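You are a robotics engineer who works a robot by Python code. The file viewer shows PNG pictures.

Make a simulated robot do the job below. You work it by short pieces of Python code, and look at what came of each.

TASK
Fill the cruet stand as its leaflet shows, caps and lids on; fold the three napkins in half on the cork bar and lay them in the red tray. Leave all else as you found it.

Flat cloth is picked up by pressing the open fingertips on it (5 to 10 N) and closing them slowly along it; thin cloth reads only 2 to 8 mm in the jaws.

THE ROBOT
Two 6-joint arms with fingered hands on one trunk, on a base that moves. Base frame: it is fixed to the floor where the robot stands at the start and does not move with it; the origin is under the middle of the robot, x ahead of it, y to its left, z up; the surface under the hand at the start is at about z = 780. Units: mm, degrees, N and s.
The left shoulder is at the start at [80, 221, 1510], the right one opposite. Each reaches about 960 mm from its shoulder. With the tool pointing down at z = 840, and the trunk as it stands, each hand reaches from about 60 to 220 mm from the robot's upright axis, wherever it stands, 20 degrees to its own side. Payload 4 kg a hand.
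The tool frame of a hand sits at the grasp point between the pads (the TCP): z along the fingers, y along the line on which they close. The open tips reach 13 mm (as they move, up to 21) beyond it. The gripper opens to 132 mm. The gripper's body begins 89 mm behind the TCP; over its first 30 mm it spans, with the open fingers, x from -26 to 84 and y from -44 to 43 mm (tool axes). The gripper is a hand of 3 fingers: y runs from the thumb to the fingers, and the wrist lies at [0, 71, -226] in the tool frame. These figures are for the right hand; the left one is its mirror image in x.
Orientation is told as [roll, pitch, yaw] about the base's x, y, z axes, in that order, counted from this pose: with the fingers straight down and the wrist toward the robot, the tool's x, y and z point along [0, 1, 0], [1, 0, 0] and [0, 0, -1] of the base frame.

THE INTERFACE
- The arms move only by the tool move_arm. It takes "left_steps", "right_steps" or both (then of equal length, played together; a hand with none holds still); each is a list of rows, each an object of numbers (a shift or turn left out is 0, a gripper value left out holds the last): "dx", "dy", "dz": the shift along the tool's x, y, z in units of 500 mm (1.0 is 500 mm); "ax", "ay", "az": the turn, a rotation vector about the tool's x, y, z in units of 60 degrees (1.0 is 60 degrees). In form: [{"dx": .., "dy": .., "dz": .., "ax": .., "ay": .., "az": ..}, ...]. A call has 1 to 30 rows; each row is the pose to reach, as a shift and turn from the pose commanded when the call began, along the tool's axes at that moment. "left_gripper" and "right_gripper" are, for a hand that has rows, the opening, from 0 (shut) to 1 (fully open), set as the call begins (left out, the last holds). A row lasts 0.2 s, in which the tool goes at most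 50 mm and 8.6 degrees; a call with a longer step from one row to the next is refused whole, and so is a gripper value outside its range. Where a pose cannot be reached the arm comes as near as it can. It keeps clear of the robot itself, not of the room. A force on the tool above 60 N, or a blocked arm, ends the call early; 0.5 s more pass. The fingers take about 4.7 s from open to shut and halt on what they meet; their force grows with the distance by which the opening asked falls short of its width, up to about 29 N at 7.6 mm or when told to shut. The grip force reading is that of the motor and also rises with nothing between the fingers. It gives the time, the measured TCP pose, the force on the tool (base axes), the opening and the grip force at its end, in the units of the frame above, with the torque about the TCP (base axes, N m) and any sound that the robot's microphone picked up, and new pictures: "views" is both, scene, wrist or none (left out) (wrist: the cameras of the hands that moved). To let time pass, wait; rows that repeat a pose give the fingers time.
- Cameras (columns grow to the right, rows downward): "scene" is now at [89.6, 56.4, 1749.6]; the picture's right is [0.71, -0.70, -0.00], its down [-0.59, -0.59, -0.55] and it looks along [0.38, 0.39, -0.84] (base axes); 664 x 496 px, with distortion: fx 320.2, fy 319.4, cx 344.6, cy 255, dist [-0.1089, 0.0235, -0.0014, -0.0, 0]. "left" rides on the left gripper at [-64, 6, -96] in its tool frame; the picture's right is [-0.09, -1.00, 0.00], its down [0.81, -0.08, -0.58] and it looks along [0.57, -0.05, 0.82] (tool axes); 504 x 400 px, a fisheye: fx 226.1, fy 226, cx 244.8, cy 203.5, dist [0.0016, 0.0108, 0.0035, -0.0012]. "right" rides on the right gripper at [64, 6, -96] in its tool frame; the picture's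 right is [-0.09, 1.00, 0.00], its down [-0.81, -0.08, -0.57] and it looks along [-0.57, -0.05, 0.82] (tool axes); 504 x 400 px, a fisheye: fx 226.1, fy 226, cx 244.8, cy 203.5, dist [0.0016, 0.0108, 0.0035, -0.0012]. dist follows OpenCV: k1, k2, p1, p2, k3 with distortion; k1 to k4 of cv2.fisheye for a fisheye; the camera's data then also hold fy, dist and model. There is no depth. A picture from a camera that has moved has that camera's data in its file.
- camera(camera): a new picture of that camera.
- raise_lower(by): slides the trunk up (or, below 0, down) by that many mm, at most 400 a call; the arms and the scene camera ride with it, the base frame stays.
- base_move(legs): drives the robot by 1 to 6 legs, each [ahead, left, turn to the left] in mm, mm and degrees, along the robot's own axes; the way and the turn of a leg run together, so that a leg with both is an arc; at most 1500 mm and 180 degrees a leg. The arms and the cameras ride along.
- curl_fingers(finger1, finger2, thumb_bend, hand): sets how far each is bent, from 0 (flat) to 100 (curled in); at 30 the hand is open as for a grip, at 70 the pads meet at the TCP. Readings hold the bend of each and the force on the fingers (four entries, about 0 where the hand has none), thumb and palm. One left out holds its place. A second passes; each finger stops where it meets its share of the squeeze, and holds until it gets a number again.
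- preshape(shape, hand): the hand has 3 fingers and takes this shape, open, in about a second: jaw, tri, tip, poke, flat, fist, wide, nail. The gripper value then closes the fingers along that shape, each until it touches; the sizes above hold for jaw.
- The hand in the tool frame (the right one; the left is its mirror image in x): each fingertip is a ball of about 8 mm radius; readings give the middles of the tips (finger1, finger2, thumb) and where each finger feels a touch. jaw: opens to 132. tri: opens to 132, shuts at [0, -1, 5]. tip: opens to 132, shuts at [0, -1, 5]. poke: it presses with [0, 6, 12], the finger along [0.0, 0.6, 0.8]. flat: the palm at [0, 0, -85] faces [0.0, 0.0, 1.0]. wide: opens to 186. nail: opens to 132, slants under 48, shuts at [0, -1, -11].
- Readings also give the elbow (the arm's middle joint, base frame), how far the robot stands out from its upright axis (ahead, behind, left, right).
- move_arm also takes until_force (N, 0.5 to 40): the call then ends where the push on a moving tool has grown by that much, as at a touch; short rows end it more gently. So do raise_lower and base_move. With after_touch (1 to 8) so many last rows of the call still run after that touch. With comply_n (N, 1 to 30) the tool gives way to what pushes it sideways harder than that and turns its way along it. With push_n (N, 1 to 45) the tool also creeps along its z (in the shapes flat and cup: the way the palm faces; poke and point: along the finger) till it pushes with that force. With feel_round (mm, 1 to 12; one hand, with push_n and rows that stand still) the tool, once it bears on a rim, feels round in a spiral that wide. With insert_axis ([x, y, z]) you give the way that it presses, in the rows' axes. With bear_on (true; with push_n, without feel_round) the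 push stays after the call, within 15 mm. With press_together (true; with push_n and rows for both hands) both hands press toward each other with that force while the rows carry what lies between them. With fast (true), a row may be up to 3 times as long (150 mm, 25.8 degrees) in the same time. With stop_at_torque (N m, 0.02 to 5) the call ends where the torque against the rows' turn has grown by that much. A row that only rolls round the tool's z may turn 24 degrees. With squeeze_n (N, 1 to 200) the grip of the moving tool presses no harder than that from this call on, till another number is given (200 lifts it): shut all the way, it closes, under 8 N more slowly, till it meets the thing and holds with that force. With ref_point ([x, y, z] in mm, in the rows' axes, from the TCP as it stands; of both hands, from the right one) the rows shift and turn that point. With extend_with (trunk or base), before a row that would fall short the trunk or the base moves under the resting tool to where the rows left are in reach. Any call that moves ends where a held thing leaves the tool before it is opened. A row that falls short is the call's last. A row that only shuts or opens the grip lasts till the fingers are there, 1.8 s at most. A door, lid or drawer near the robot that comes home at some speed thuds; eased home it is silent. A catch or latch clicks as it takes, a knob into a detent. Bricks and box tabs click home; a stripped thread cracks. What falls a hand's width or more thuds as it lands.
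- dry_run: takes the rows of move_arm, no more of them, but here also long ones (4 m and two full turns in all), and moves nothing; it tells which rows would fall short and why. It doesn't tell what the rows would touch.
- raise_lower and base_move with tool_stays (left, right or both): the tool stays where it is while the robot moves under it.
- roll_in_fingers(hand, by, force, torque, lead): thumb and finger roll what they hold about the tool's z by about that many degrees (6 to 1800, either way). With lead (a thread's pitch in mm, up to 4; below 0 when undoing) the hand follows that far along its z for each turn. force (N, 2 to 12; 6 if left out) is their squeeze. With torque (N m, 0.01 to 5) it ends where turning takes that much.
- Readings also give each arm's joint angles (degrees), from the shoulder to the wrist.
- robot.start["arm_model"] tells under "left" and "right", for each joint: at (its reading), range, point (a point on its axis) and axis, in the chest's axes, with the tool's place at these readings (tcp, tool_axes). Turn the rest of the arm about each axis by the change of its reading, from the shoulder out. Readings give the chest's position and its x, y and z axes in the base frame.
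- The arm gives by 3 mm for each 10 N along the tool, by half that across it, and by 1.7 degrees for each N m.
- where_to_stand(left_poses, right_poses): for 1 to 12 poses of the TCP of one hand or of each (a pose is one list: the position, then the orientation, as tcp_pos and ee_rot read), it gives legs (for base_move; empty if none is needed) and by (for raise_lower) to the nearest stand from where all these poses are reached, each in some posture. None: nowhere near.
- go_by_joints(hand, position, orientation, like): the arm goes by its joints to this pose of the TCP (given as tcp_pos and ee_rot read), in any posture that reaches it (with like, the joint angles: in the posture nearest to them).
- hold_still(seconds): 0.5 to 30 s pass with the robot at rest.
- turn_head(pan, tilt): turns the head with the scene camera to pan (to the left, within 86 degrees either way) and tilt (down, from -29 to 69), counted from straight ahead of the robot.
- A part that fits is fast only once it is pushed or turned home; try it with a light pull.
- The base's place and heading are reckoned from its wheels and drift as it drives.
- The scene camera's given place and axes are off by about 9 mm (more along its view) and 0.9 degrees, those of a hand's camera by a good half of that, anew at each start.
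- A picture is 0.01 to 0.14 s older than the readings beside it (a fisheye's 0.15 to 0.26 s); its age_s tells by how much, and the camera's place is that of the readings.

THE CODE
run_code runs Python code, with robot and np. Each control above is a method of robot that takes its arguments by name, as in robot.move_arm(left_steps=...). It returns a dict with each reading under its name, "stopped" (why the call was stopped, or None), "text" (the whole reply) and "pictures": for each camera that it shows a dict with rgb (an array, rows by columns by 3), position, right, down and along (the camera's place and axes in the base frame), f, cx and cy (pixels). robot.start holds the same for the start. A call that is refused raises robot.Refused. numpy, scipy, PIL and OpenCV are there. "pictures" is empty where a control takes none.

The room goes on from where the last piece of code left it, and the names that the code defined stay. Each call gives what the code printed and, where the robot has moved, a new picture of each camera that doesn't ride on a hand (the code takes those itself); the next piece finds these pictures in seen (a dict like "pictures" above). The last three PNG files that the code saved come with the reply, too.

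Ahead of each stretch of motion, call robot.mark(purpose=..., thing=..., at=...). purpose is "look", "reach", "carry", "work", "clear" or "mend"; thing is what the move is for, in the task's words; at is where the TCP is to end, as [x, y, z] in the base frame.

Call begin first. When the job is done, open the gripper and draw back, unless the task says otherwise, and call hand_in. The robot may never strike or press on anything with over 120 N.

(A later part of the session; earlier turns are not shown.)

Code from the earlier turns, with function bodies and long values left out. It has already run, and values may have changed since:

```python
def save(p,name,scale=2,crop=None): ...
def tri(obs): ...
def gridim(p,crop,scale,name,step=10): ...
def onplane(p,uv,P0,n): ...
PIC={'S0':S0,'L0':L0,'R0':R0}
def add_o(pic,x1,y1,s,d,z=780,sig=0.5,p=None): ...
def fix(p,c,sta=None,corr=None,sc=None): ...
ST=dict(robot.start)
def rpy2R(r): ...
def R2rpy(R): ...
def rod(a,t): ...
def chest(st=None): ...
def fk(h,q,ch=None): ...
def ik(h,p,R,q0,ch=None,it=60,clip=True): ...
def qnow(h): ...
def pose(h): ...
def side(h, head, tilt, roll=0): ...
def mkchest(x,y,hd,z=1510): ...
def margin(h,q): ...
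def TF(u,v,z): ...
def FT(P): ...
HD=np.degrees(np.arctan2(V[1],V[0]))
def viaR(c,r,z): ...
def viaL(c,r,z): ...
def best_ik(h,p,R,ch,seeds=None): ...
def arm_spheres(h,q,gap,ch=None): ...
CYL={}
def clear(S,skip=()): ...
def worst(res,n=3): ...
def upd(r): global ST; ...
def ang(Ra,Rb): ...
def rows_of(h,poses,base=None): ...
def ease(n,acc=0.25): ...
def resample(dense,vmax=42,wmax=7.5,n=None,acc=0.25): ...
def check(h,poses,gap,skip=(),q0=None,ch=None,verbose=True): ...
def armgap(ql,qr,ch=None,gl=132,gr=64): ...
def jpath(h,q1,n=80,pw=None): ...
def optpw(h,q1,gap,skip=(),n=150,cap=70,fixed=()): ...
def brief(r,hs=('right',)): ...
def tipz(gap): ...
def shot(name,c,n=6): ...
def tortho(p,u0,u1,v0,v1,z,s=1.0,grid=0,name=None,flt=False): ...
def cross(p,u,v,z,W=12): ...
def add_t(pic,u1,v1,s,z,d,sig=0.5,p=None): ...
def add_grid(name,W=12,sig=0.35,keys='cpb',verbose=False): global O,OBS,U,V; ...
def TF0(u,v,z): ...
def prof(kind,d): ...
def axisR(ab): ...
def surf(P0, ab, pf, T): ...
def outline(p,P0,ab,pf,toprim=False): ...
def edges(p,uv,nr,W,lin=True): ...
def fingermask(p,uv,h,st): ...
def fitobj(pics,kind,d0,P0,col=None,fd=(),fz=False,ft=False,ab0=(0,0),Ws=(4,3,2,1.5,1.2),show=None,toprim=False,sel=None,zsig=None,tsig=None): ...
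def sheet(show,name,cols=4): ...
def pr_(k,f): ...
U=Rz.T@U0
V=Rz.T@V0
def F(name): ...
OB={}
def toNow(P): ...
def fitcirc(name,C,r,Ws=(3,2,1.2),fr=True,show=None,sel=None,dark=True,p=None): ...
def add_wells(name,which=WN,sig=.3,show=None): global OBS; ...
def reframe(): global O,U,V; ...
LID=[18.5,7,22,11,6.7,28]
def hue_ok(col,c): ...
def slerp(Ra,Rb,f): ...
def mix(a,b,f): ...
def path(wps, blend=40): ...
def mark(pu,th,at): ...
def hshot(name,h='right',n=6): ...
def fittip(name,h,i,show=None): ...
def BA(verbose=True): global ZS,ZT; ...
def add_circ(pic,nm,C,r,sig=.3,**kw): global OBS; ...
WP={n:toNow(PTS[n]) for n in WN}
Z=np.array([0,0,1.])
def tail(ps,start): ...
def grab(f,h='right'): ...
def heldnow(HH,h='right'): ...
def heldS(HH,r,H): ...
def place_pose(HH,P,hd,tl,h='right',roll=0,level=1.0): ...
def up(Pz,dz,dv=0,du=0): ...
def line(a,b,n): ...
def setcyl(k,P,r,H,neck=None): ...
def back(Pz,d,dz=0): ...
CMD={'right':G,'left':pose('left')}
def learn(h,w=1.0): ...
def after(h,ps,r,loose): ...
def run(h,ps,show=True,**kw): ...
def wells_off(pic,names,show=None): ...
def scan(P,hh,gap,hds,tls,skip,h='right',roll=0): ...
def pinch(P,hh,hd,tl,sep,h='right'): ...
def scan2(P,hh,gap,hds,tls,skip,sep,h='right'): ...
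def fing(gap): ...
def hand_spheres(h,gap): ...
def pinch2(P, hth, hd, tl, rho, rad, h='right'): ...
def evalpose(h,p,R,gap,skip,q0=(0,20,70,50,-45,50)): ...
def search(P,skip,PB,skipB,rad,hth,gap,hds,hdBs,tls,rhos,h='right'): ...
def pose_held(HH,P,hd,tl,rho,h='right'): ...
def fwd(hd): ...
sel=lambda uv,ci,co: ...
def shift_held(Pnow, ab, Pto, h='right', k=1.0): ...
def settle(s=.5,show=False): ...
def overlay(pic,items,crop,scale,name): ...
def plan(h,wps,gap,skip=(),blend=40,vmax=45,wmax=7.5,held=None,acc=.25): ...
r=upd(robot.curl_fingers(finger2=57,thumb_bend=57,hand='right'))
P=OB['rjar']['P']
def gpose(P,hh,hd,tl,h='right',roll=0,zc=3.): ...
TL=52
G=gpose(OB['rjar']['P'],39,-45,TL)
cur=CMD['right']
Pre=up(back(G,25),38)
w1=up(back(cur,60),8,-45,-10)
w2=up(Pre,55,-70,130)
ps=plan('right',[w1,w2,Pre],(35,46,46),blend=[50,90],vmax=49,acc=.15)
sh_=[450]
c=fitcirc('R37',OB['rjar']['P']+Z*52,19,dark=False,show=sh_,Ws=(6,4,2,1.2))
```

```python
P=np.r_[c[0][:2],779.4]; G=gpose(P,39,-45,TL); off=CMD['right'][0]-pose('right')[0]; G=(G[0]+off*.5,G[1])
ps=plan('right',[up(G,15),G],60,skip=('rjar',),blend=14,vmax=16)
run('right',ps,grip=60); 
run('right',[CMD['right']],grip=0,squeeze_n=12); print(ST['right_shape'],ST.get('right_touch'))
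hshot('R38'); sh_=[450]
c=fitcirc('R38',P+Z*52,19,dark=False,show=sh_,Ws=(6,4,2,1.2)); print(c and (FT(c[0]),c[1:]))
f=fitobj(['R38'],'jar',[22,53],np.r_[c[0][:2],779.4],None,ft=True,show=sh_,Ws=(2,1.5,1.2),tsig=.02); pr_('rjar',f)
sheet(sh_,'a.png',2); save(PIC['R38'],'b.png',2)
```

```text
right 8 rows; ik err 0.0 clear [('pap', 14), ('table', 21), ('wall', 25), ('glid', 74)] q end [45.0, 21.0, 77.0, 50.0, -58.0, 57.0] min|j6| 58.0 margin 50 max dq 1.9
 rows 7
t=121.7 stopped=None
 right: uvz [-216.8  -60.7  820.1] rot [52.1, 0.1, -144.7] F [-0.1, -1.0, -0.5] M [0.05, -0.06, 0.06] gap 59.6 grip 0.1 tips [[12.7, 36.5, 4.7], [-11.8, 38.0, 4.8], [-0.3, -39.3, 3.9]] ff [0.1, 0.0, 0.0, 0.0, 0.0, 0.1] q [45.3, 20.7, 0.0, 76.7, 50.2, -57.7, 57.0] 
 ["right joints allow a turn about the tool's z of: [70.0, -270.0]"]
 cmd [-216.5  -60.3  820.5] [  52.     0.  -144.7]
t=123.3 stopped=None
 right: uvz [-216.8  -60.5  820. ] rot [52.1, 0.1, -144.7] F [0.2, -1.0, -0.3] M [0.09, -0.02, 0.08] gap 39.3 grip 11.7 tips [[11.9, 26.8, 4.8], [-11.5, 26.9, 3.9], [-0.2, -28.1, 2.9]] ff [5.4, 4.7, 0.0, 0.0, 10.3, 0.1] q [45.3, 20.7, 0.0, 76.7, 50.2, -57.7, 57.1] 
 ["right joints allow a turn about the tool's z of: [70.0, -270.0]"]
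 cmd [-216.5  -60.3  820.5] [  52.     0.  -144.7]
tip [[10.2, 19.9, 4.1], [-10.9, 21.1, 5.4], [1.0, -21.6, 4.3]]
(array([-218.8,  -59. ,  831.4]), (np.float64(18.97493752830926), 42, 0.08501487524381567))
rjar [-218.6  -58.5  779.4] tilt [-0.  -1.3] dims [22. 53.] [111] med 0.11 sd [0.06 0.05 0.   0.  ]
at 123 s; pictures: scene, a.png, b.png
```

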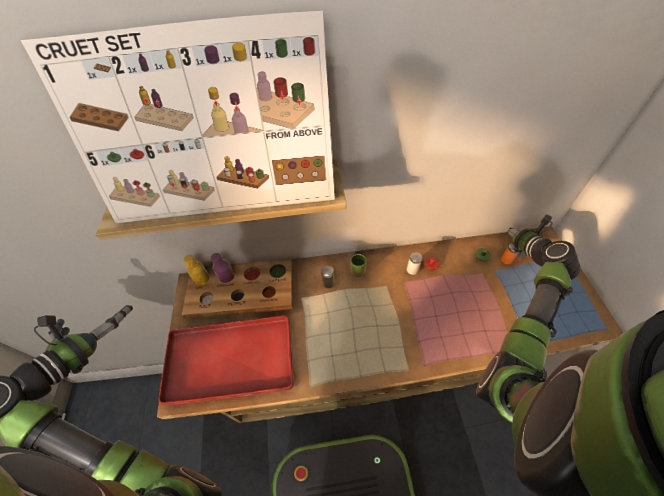

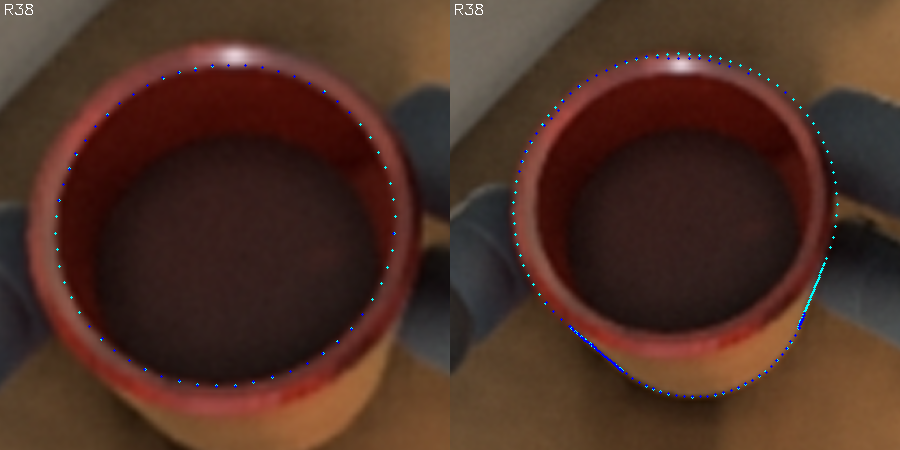

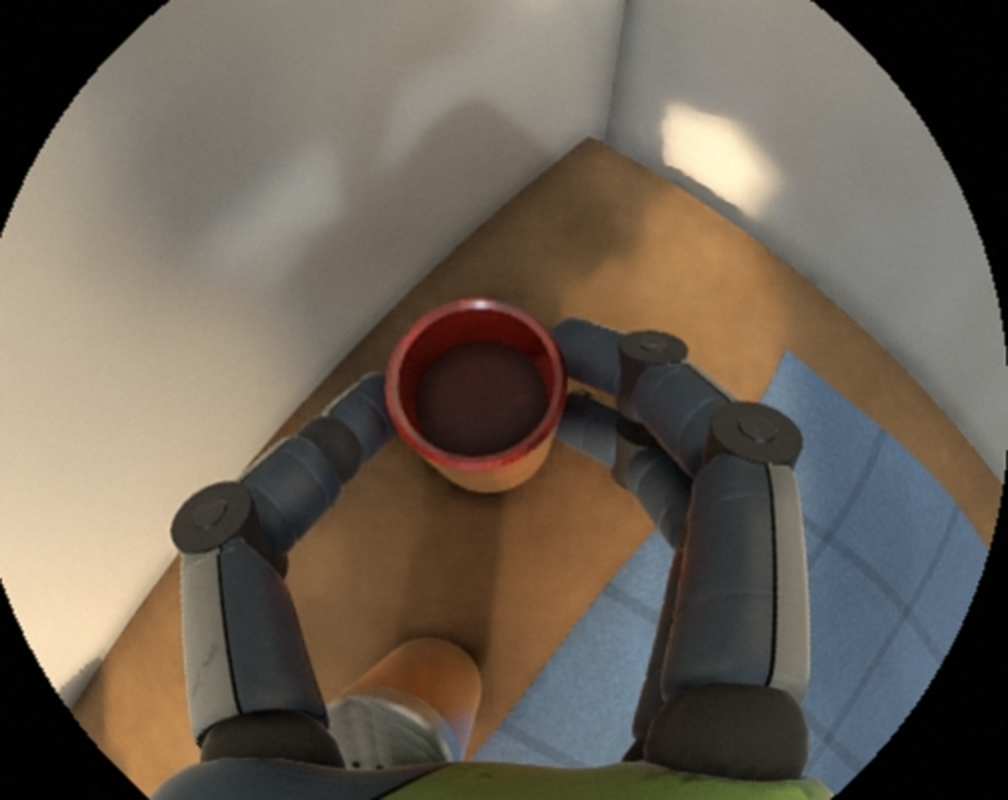

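```python
def carry(wps,gap,held,blend,skip=(),minc=2,**kw):
    d=path([CMD['right']]+list(wps),blend); dd=[d[0]]+resample(d,9,2.5,acc=0); Q=check('right',dd,gap,skip,verbose=False); off=pose('right')[0]-fk('right',qnow('right'))[0]; m=1e9
    for (p,R),q in zip(dd,Q):
        m=min(m,min(clear(arm_spheres('right',q,gap)+np.r_[off,0],skip).values()))
        if held is not None: m=min(m,min(clear(np.c_[held[:,:3]@R.T+p,held[:,3]],tuple(skip)+('table','stand')).values()))
    ps=plan('right',wps,gap,skip=skip,blend=blend,held=held,**{'vmax':49,'acc':.15,**kw})
    assert m>=minc and min(margin('right',q) for q in Q)>2,('too close',m)
    return ps
f['P']=TF(-218.7,-58.7,779.4); f['ab']=np.zeros(2); HH=grab(f); CYL.pop('rjar'); RIM0=((c[0]-pose('right')[0])@pose('right')[1])
WO=-V*2.0-U*.8
Hv=place_pose(HH,WP['Wred']+WO+Z*8,22,TL); cur=CMD['right']
ps=carry([up(cur,92),up(cur,105,-25,160),up(Hv,62,-25,-30),Hv],40,heldS(HH,22,53),[40,60,45])
mark('carry','red sambal jar',Hv[0]-Z*24); run('right',ps); settle()
hshot('R39'); P,ab=heldnow(HH); print('expected',FT(P)); sh_=[450]
c=fitcirc('R39',P+Z*52,19,dark=False,show=sh_); print('rim',FT(c[0]),c[1:],'moved in hand',((c[0]-pose('right')[0])@pose('right')[1]-RIM0).round(1))
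f=fitobj(['R39'],'jar',[22,53],P,None,ft=True,show=sh_,Ws=(2,1.5,1.2),tsig=.02); pr_('rjar',f)
o=wells_off('R39',['Wgreen','Wsalt','Wpep','Wpap']); print('well',FT(WP['Wred']+o))
sheet(sh_,'a.png',2); save(PIC['R39'],'b.png',2)
```

```text
right 106 rows; ik err 0.0 clear [('pap', 14), ('pbot', 17), ('wall', 21), ('table', 21)] q end [-32.0, 16.0, 89.0, 40.0, -56.0, 72.0] min|j6| 56.0 margin 22 max dq 2.0
 held clear [('wall', 25), ('pep', 28), ('pbot', 28), ('pap', 29)]
 rows 24
t=128.6 stopped=None
 right: uvz [608.1 -47.6 852.9] rot [51.9, -0.1, -77.4] F [-0.7, -1.6, -2.2] M [0.18, -0.26, 0.12] gap 39.6 grip 11.8 tips [[11.9, 26.8, 4.8], [-11.5, 26.9, 3.9], [-0.2, -28.1, 2.9]] ff [5.7, 5.3, 0.0, 0.0, 11.1, 0.1] q [-31.4, 16.3, 0.0, 88.8, 40.2, -56.6, 71.5] 
 ["right joints allow a turn about the tool's z of: [50.0, -280.0]"]
 cmd [607.5 -47.7 853.8] [ 52.1   0.1 -77.7]
expected [609.1 -45.5 812.2]
rim [609.1 -45.1 864.2] (np.float64(18.9917017119086), 43, 0.08500343458916716) moved in hand [0.1 0.  0.2]
rjar [609.4 -44.5 812.2] tilt [ 0.7 -0.9] dims [22. 53.] [94] med 0.17 sd [0.06 0.06 0.   0.  ]
   R39 Wsalt [-0.9 -1.6  0. ] [18.29 40.    0.13]
   R39 Wpep [-0.7 -1.9  0. ] [18.18 50.    0.1 ]
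   R39 Wpap [-1.  -1.8  0. ] [18.26 58.    0.11]
well [608.3 -44.9 805.4]
at 129 s; pictures: scene, a.png, b.png
```

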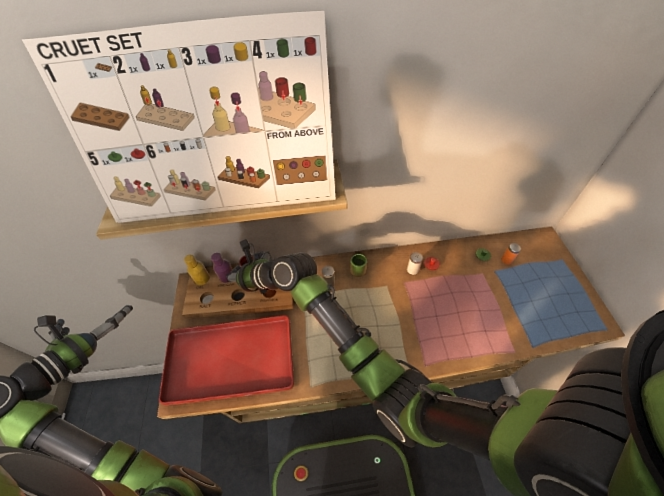

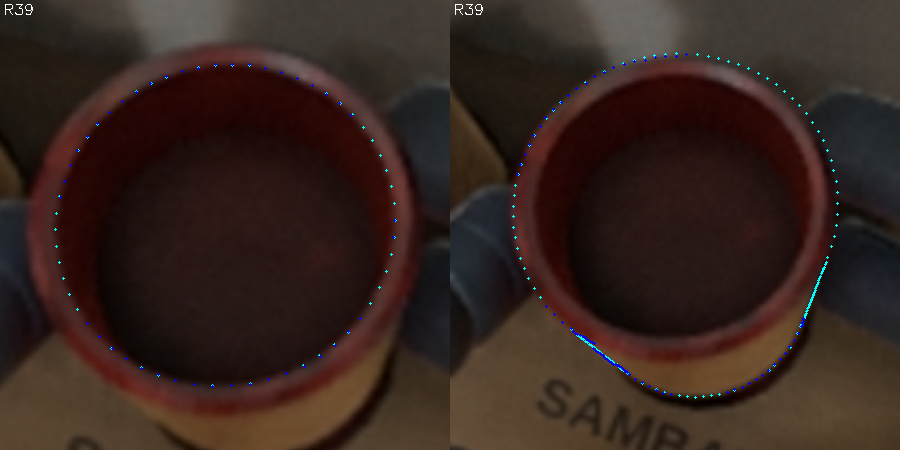

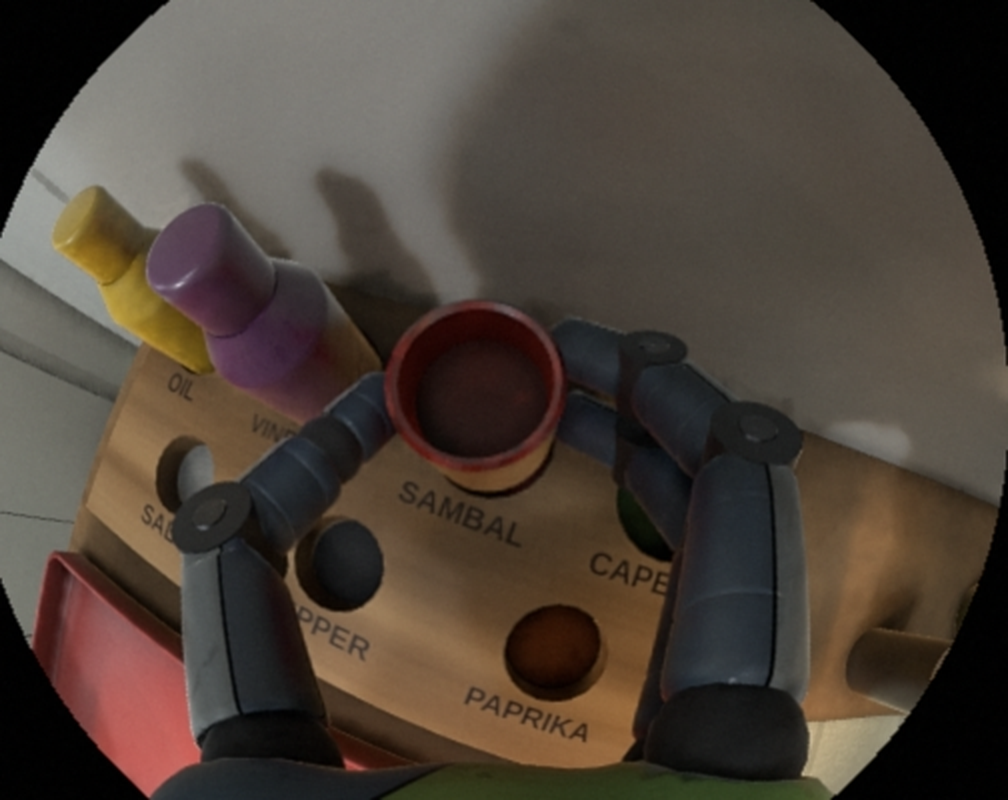

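```python
def lower(du,dv,depth=27,force=5):
    cur=CMD['right']; a=up(cur,-2.5,dv,du); r=run('right',[a]+line(a,up(a,-depth+2.5),7),until_force=force); print('bottom',FT(heldnow(HH)[0])); return r
r=lower(-1.0,-0.2)
```

```text
t=131.7 stopped=stopped in row 8 (right hand): the force on the tool changed by as much as was asked; the commanded pose now lies on the row's line, as far along as the tool got
 right: uvz [607.7 -48.2 830.6] rot [52.1, -0.1, -77.5] F [-0.5, -1.3, -0.9] M [0.2, -0.34, 0.1] gap 39.8 grip 12.3 tips [[11.9, 26.8, 4.8], [-12.0, 25.8, 4.7], [-0.2, -28.1, 2.9]] ff [6.0, 5.7, 0.0, 0.0, 11.5, 0.0] q [-31.5, 15.7, 0.0, 85.7, 42.0, -53.7, 68.4] 
 ["right joints allow a turn about the tool's z of: [60.0, -280.0]", "stopped in row 8 (right hand): the force on the tool changed by as much as was asked; the commanded pose now lies on the row's line, as far along as the tool got"]
 cmd [606.5 -47.9 830.6] [ 52.1   0.1 -77.7]
bottom [608.5 -45.7 790. ]
at 132 s; pictures: scene
```

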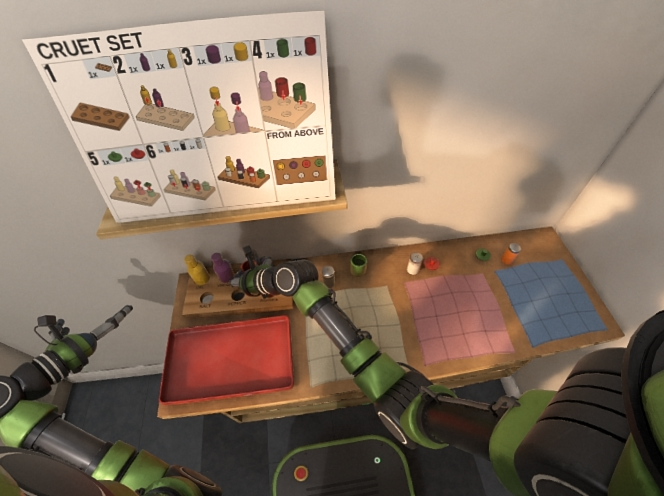

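```python
mark('clear','red sambal jar',back(CMD['right'],60)[0]); run('right',[CMD['right']],grip=58,show=False)
hshot('R40'); c=fitcirc('R40',TF(608.4,-45,842),19,dark=False); print('red rim',FT(c[0]),c[1:]); RJ=c[0]
setcyl('rjar',TF(608.4,-45,790),22,53)
G=gpose(TF(311.2,-66,779.4),39,8,TL); cur=CMD['right']
ps=carry([back(cur,85,10),back(G,100,12),G],58,None,[50,50],skip=('gjar',),vmax=40,acc=.25)
mark('reach','green capers jar',G[0]); run('right',ps); settle()
hshot('R41'); c=fitcirc('R41',TF(311.2,-66,831.4),19,dark=False,Ws=(6,4,2,1.2)); print(FT(c[0]),c[1:]); t,R=pose('right'); print('in tool',((c[0]-Z*13-t)@R).round(1)); save(PIC['R41'],'b.png',2)
```

```text
red rim [607.8 -44.5 842. ] (np.float64(18.963440290748167), 60, 0.0914473523821427)
right 51 rows; ik err 0.0 clear [('stand', 4), ('rjar', 6), ('pbot', 11), ('pep', 15)] q end [1.0, -3.0, 107.0, 52.0, -69.0, 57.0] min|j6| 54.0 margin 20 max dq 2.3
 rows 16
t=136.9 stopped=None
 right: uvz [310.3 -68.1 819.8] rot [51.8, 0.2, -91.5] F [-0.9, -2.2, -1.0] M [0.21, -0.25, 0.21] gap 57.7 grip 0.0 tips [[11.7, 36.6, 5.1], [-12.5, 36.1, 6.6], [-0.4, -37.6, 4.0]] ff [0.0, 0.1, 0.1, 0.0, 0.0, 0.0] q [1.4, -2.4, 0.0, 106.3, 52.2, -69.0, 56.6] 
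 ["right joints allow a turn about the tool's z of: [80.0, -260.0]"]
 cmd [310.7 -68.1 819.9] [ 51.9   0.1 -91.6]
[311.  -66.3 831.4] (np.float64(18.864520074739282), 60, 0.09866603448556968)
in tool [-0.1 -0.4  2.2]
at 137 s; pictures: scene, b.png
```

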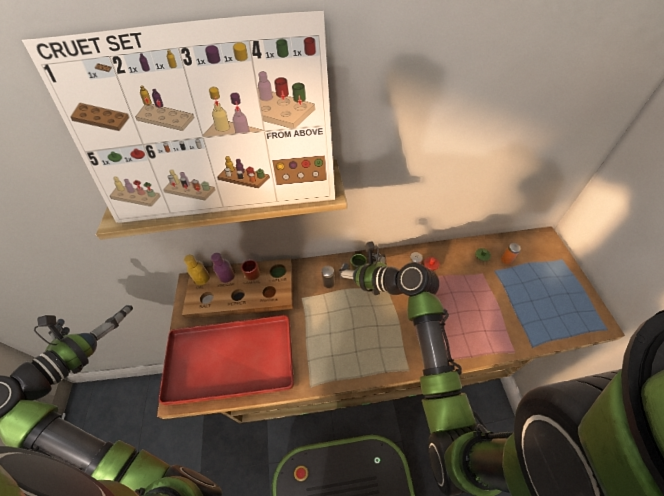

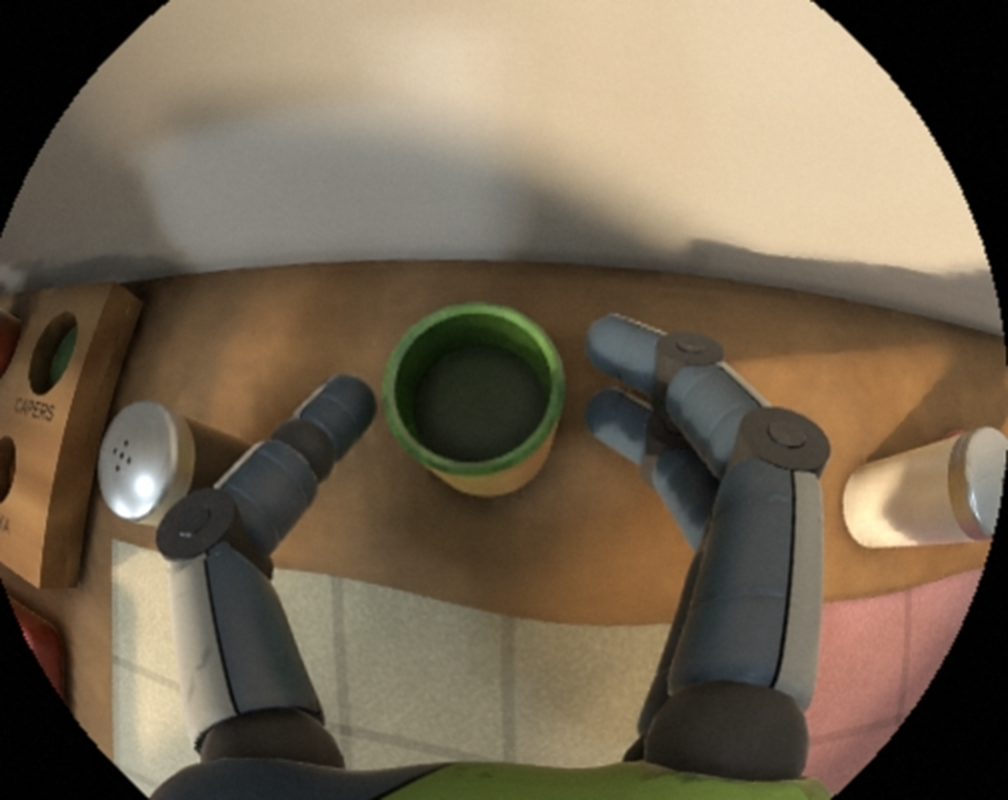

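```python
run('right',[CMD['right']],grip=0,squeeze_n=12)
hshot('R42'); c=fitcirc('R42',c[0],19,dark=False); print(FT(c[0]),c[1:])
f=fitobj(['R42'],'jar',[22,53],np.r_[c[0][:2],779.4],None,ft=True,Ws=(2,1.5,1.2),tsig=.02); pr_('gjar',f)
f['P']=np.r_[(c[0][:2]+f['P'][:2])/2,779.4]; f['ab']=np.zeros(2); HH=grab(f); CYL.pop('gjar'); RIM0=((c[0]-pose('right')[0])@pose('right')[1])
Hv=place_pose(HH,WP['Wgreen']+WO+Z*8,18,TL); cur=CMD['right']
ps=carry([up(cur,92,5),up(Hv,58,-5,-15),Hv],40,heldS(HH,22,53),[45,45],vmax=36,acc=.25)
mark('carry','green capers jar',Hv[0]-Z*24); run('right',ps); settle()
hshot('R43'); P,ab=heldnow(HH); print('expected',FT(P)); sh_=[450]
c=fitcirc('R43',P+Z*52,19,dark=False,show=sh_); print('rim',FT(c[0]),c[1:],'moved in hand',((c[0]-pose('right')[0])@pose('right')[1]-RIM0).round(1))
f=fitobj(['R43'],'jar',[22,53],P,None,ft=True,show=sh_,Ws=(2,1.5,1.2),tsig=.02); pr_('gjar',f)
o=wells_off('R43',['Wsalt','Wpep','Wpap']); print('well',FT(WP['Wgreen']+o))
sheet(sh_,'a.png',2); save(PIC['R43'],'b.png',2)
```

```text
t=138.9 stopped=None
 right: uvz [310.6 -68.  819.8] rot [51.8, 0.2, -91.5] F [-0.6, -1.8, -1.1] M [0.21, -0.24, 0.21] gap 36.4 grip 8.8 tips [[11.9, 24.8, 5.8], [-10.9, 27.4, 5.8], [-0.3, -28.7, 4.6]] ff [3.1, 4.7, 0.0, 0.1, 8.3, 0.1] q [1.4, -2.4, 0.0, 106.3, 52.2, -69.0, 56.6] 
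 ["right joints allow a turn about the tool's z of: [80.0, -260.0]"]
 cmd [310.7 -68.1 819.9] [ 51.9   0.1 -91.6]
[311.  -66.5 831.4] (np.float64(18.910196324151578), 41, 0.07789014954909639)
gjar [311.6 -66.6 779.4] tilt [ 1.  -0.5] dims [22. 53.] [124] med 0.11 sd [0.05 0.06 0.   0.  ]
right 38 rows; ik err 0.0 clear [('rjar', 18), ('pep', 18), ('table', 20), ('wall', 24)] q end [-25.0, 10.0, 97.0, 41.0, -60.0, 72.0] min|j6| 60.0 margin 31 max dq 1.4
 held clear [('pep', 26), ('rjar', 28), ('wall', 28), ('pbot', 100)]
 rows 14
t=141.9 stopped=None
 right: uvz [535.3 -49.9 853.6] rot [52.0, 0.1, -81.9] F [-0.6, -1.8, -2.5] M [0.21, -0.27, 0.16] gap 37.4 grip 12.2 tips [[11.9, 24.8, 5.8], [-10.9, 27.4, 5.8], [0.1, -26.3, 4.2]] ff [5.0, 6.9, 0.1, 0.0, 12.1, 0.1] q [-25.4, 10.1, 0.0, 97.1, 40.8, -59.1, 71.7] 
 ["right joints allow a turn about the tool's z of: [60.0, -270.0]"]
 cmd [535.3 -49.7 853.7] [ 51.8   0.2 -81.7]
expected [536.2 -48.6 813.1]
rim [534.9 -49.3 865.1] (np.float64(19.122346193361363), 39, 0.15562294169778604) moved in hand [-0.6  0.7 -0.7]
gjar [536.2 -47.8 813.1] tilt [ 1.7 -2.2] dims [22. 53.] [132] med 0.11 sd [0.05 0.06 0.   0.  ]
   R43 Wsalt [-0.8 -1.5  0. ] [18.04 60.    0.07]
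   R43 Wpap [-0.7 -1.7  0. ] [18.22 60.    0.08]
well [536.3 -48.  805.4]
at 142 s; pictures: scene, a.png, b.png
```

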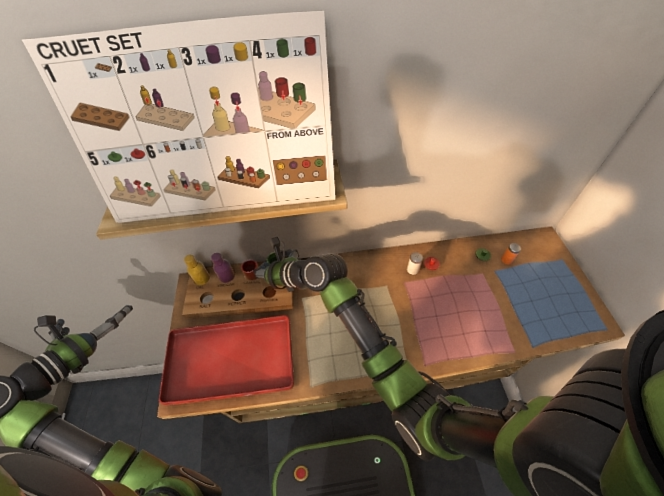

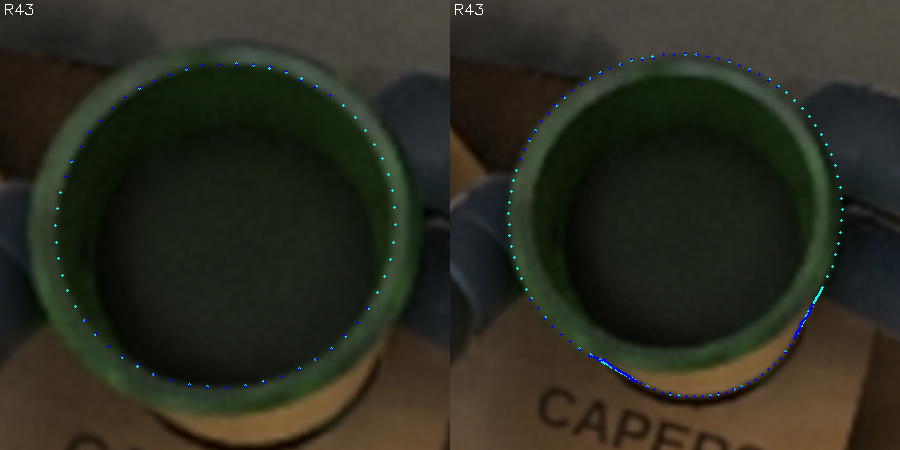

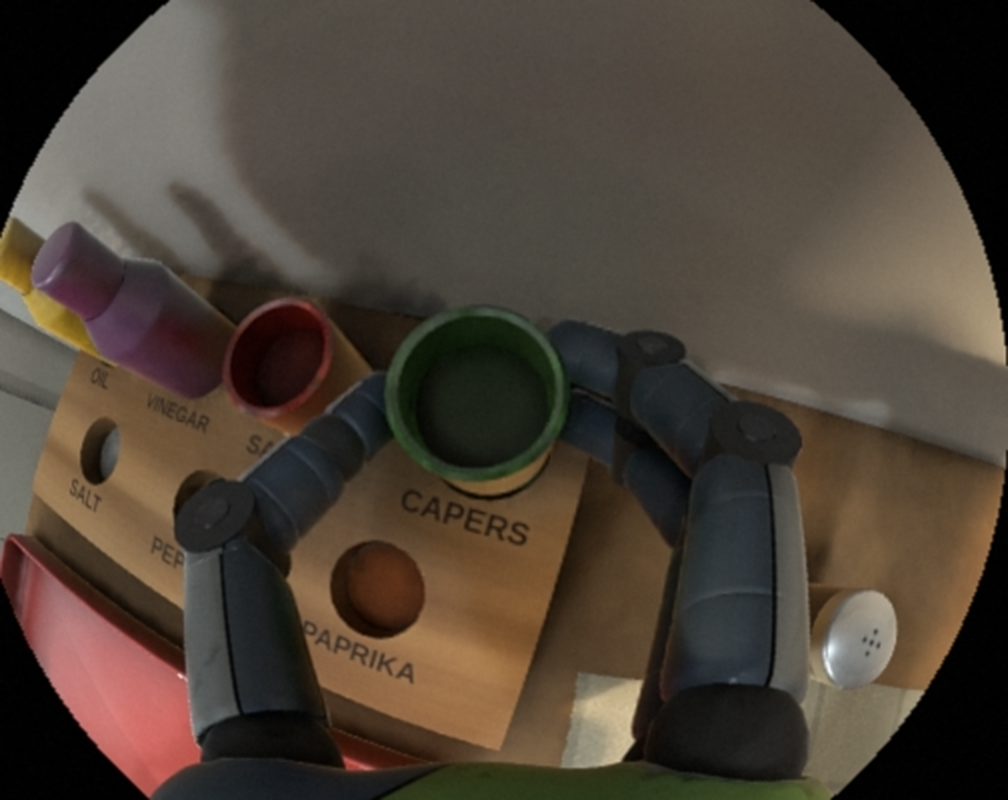

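```python
HH=grab(f); T=shift_held(f['P'],f['ab'],TF(536.3,-48.1,809.5),k=.6)
r=run('right',[T]+line(T,up(T,-25),7),until_force=5); print('bottom',FT(heldnow(HH)[0]))
```

```text
t=144.8 stopped=stopped in row 8 (right hand): the force on the tool changed by as much as was asked; the commanded pose now lies on the row's line, as far along as the tool got
 right: uvz [536.3 -49.4 830.1] rot [50.4, -0.5, -81.9] F [0.3, -1.5, -0.1] M [0.16, -0.18, 0.15] gap 37.7 grip 12.3 tips [[11.9, 24.8, 5.8], [-11.9, 27.6, 5.0], [0.3, -27.2, 2.4]] ff [5.1, 7.3, 0.1, 0.0, 12.4, 0.1] q [-25.6, 10.5, 0.0, 93.6, 40.9, -58.0, 70.7] 
 ["right joints allow a turn about the tool's z of: [60.0, -270.0]", "stopped in row 8 (right hand): the force on the tool changed by as much as was asked; the commanded pose now lies on the row's line, as far along as the tool got"]
 cmd [536.1 -49.1 830.1] [ 50.3  -0.4 -81.7]
bottom [536.6 -48.1 789.7]
at 145 s; pictures: scene
```

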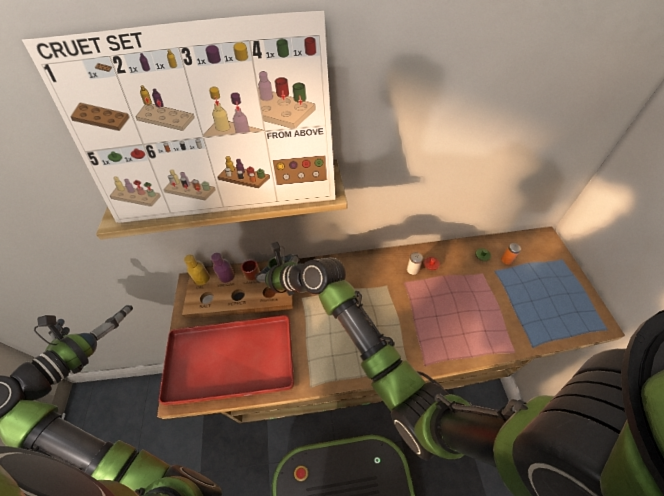

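```python
mark('clear','green capers jar',back(CMD['right'],60)[0]); run('right',[CMD['right']],grip=58,show=False)
hshot('R44'); c=fitcirc('R44',TF(536.4,-48,842),19,dark=False); print('green rim',FT(c[0]),c[1:]); GJ=c[0]
setcyl('gjar',TF(536.4,-48,790),22,53)
sh_=[330]
f=fitobj(['R6','R4','R1','S6'],'lid',LID,np.r_[OB['glid']['P'][:2],779.4],'g',fd=range(6),show=sh_); pr_('glid',f); OB['glid']=f
f=fitobj(['R0','R4','S1','S6'],'lid',LID,np.r_[OB['rlid']['P'][:2],779.4],'r',fd=range(1,6),show=sh_,toprim=True); pr_('rlid',f); OB['rlid']=f
sheet(sh_,'a.png',4)
search(np.r_[OB['rlid']['P'][:2],779.8],('rlid','rlidN','table'),np.r_[RJ[:2],838],('rjar',),5.3,24.5,(30,20,20),range(-10,40,5),range(-15,20,5),(40,44,48),(15,22,28))
```

```text
green rim [536.5 -48.4 842. ] (np.float64(19.010616412770187), 60, 0.1246517440742763)
glid [-70.6 -76.1 779.4] tilt [ 0. -0.] dims [ 9.7 10.6 22.7 10.6  6.7 26.7] [120, 103, 92, 60] med 0.2 sd [0.08 0.17 0.32 0.14 0.07 0.14 0.2  0.23]
rlid [ 95.  -80.2 779.4] tilt [ 0. -0.] dims [18.5  8.8 23.   9.   6.9 25.3] [110, 121, 67, 70] med 0.26 sd [0.12 0.16 0.31 0.07 0.28 0.12 0.28]
40 15 inc 10 hf 20 pick (15, [('salt', 9), ('wall', 52)], 4) place (5, [('pbot', 16), ('wall', 19)], 45)
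40 22 inc 5 hf 22 pick (10, [('salt', 9), ('wall', 52)], 5) place (0, [('shelf', 14), ('pbot', 15)], 43)
40 28 inc 2 hf 24 pick (5, [('salt', 8), ('wall', 52)], 7) place (-15, [('shelf', 9), ('pbot', 10)], 44)
44 15 inc 10 hf 20 pick (15, [('salt', 10), ('wall', 53)], 7) place (10, [('wall', 19), ('pbot', 19)], 46)
44 22 inc 6 hf 22 pick (15, [('salt', 12), ('wall', 52)], 5) place (10, [('wall', 18), ('pbot', 20)], 42)
44 28 inc 2 hf 24 pick (10, [('salt', 11), ('wall', 53)], 6) place (5, [('wall', 18), ('shelf', 19)], 40)
48 15 inc 11 hf 20 pick (20, [('salt', 13), ('wall', 53)], 5) place (10, [('pbot', 19), ('wall', 20)], 50)
48 22 inc 6 hf 22 pick (15, [('salt', 12), ('wall', 54)], 7) place (10, [('wall', 19), ('pbot', 20)], 46)
48 28 inc 2 hf 24 pick (15, [('salt', 14), ('wall', 53)], 6) place (5, [('wall', 19), ('pbot', 19)], 44)
at 146 s; pictures: scene, a.png
```

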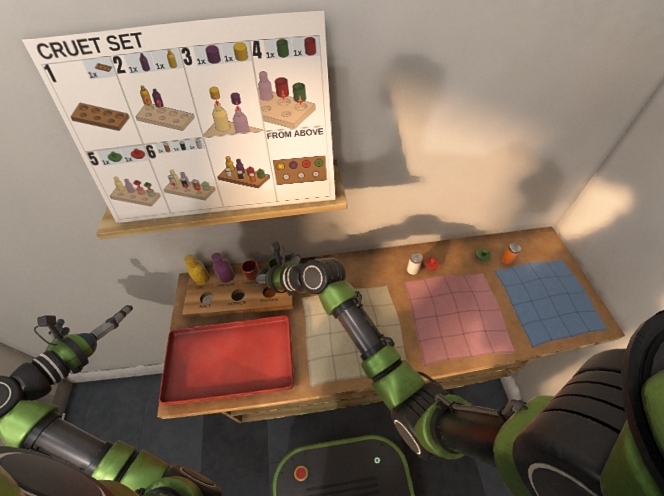

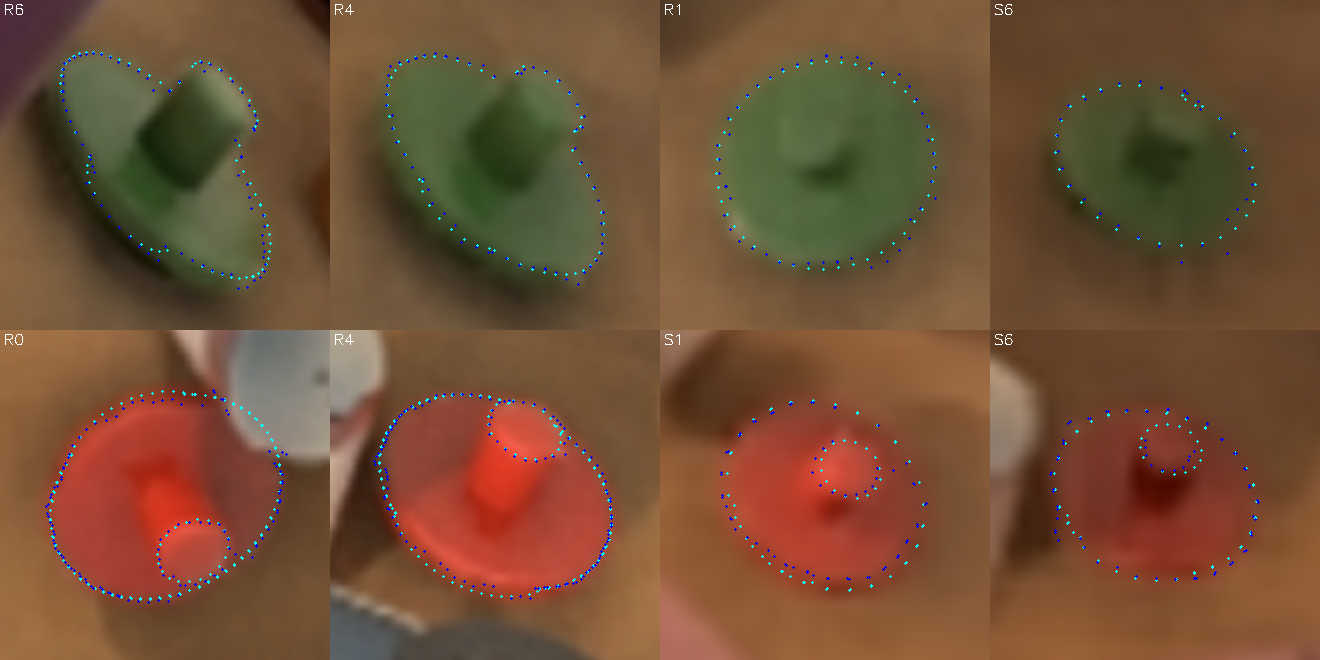

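```python
LID=[18.3,7,22.6,10.5,7,27]; TL,RHO=44,26
def lidpose(P,hd): 
    p_,R_,i=pinch2(np.r_[P[:2],779.8],24,hd,TL,RHO,5.7); return (p_,R_)
G=lidpose(OB['rlid']['P'],5); print(evalpose('right',*G,24,('rlid','rlidN','table')))
Pre=up(back(G,20),45); cur=CMD['right']
ps=carry([back(cur,75,15),up(Pre,25,-25,90),Pre],58,None,[50,60],vmax=42,acc=.25)
mark('reach','red lid',G[0]); run('right',ps); settle()
hshot('R45'); sh_=[450]
f=fitobj(['R45'],'lid',LID,np.r_[OB['rlid']['P'][:2],779.4],'r',show=sh_,toprim=True); pr_('rlid',f)
f2=fitobj(['R45'],'lid',LID,f['P'],'r',fd=(2,3,4,5),show=sh_,toprim=True); pr_('rlid',f2)
sheet(sh_,'a.png',2); save(PIC['R45'],'b.png',2)
```

```text
(np.float64(6.68557498932217), [('salt', 7), ('wall', 55)], np.float64(10.370372742689923))
right 57 rows; ik err 0.0 clear [('stand', 4), ('gjar', 7), ('rjar', 8), ('salt', 10)] q end [28.0, 11.0, 107.0, 46.0, -113.0, 37.0] min|j6| 58.0 margin 2 max dq 2.1
 rows 17
t=150.2 stopped=None
 right: uvz [ 96.3 -93.4 869.7] rot [40.9, -17.8, -75.2] F [-0.3, -1.1, -1.4] M [0.14, -0.24, 0.08] gap 57.5 grip 0.0 tips [[11.9, 36.3, 5.4], [-12.3, 37.0, 5.3], [-0.7, -38.0, 3.8]] ff [0.0, 0.1, 0.1, 0.1, 0.1, 0.0] q [28.3, 10.5, 0.0, 107.2, 46.0, -112.8, 36.7] 
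 ["right joints allow a turn about the tool's z of: [140.0, 0.0]"]
 cmd [ 96.1 -93.3 869.9] [ 41.  -17.7 -75.3]
rlid [ 95.5 -81.3 779.4] tilt [ 0. -0.] dims [18.3  7.  22.6 10.5  7.  27. ] [163] med 0.22 sd [0.06 0.05]
rlid [ 95.3 -81.  779.4] tilt [ 0. -0.] dims [18.3  7.  22.9 10.6  6.7 28.4] [168] med 0.2 sd [0.13 0.12 0.12 0.9  0.1  0.89]
at 151 s; pictures: scene, a.png, b.png
```

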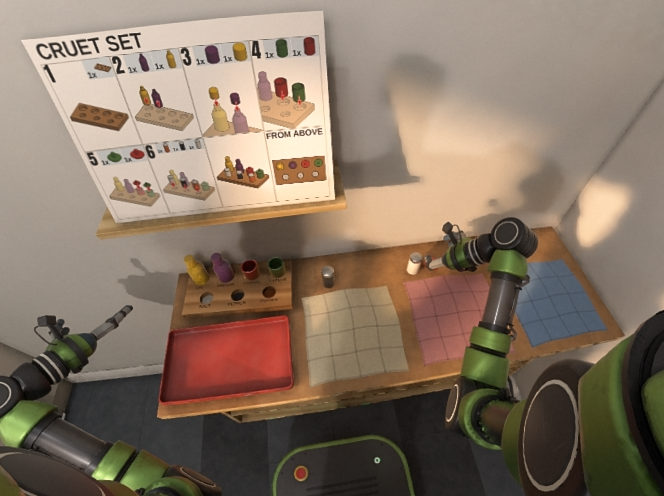

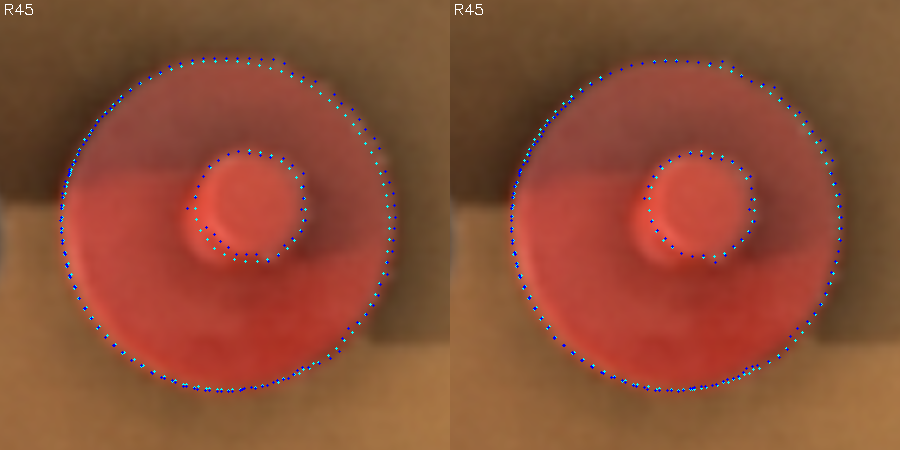

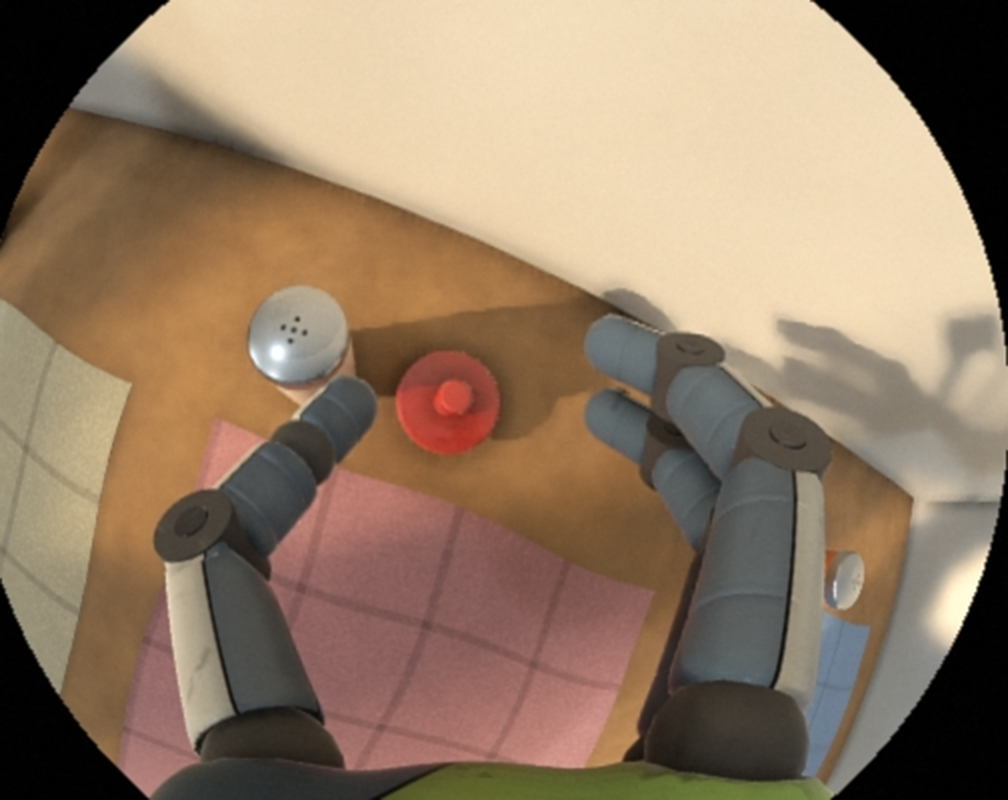

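```python
LID=[18.3,7,22.8,10.5,6.9,27.5]
c=fitcirc('R45',TF(155,-88.8,843),17,dark=False); print('salt',FT(c[0])); CYL['salt'][:2]=FT(c[0])[:2]; OB['salt']['P']=np.r_[c[0][:2],779.4]
OB['rlid']=f; G=lidpose((f['P']+f2['P'])/2,6); cur=CMD['right']; print(evalpose('right',*G,24,('rlid','rlidN','table')))
d=path([cur,up(G,22),G],14); dn=resample(d,n=200,acc=0)
ps=[dn[i] for i in(2,7,16,32,58,90,122,152,176,192,198,199)]
for k,(p_,R_) in enumerate(ps):
    g=max(24,58-28*0.2*(k+.5)); S=hand_spheres('right',g); print(k,round(g),worst(clear(np.c_[S[:,:3]@R_.T+p_,S[:,3]],('rlid',)),2))
```

```text
salt [154.4 -88.4 843. ]
(np.float64(6.884344000072517), [('salt', 7), ('wall', 56)], np.float64(9.651776221243438))
0 55 [('salt', 11), ('rlidN', 50)]
1 50 [('salt', 12), ('rlidN', 47)]
2 44 [('salt', 12), ('rlidN', 44)]
3 38 [('salt', 12), ('rlidN', 39)]
4 33 [('salt', 10), ('rlidN', 32)]
5 27 [('salt', 8), ('rlidN', 23)]
6 24 [('salt', 8), ('rlidN', 14)]
7 24 [('salt', 7), ('rlidN', 8)]
8 24 [('rlidN', 6), ('salt', 7)]
9 24 [('rlidN', 5), ('salt', 7)]
10 24 [('rlidN', 5), ('salt', 7)]
11 24 [('rlidN', 5), ('salt', 7)]
at 151 s; pictures: none, as the robot has not moved
```

```python
run('right',ps,grip=24,until_force=4); print(ST['right_bend'],ST.get('right_touch'))
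hshot('R46'); sh_=[450]
f=fitobj(['R46'],'lid',LID,f['P'],'r',show=sh_,toprim=True); pr_('rlid',f); t,R=pose('right'); print([FT(t+R@np.array(a)) for a in ST['right_fingertips']]); print('knob in tool',((f['P']+Z*23.5-t)@R).round(1))
sheet(sh_,'a.png',1); save(PIC['R46'],'b.png',2)
```

```text
t=155.3 stopped=None
 right: uvz [ 98.4 -81.4 811.3] rot [41.0, -17.8, -74.7] F [0.1, -0.3, 2.0] M [0.17, -0.13, 0.05] gap 23.7 grip 0.0 tips [[12.0, 20.2, 4.6], [-12.0, 19.6, 4.6], [0.6, -20.1, 4.1]] ff [0.1, 0.0, 0.0, 0.0, 2.5, 0.0] q [27.5, 9.6, 0.0, 98.2, 43.6, -105.5, 29.5] 
 ["right joints allow a turn about the tool's z of: [130.0, -200.0]"]
 cmd [ 97.8 -81.1 810.8] [ 41.  -17.8 -74.4]
[63.0, 63.0, 63.0] [None, None, [-4.5, -22.3, 14.7]]
rlid [ 96.  -81.3 779.4] tilt [ 0. -0.] dims [18.3  7.  22.8 10.5  6.9 27.5] [110] med 0.36 sd [0.05 0.08]
[array([ 87.3, -62.9, 821.7]), array([ 75.8, -77.5, 806.5]), array([116.3, -86.3, 802.6])]
knob in tool [-6.3 -0.5  6. ]
at 156 s; pictures: scene, a.png, b.png
```

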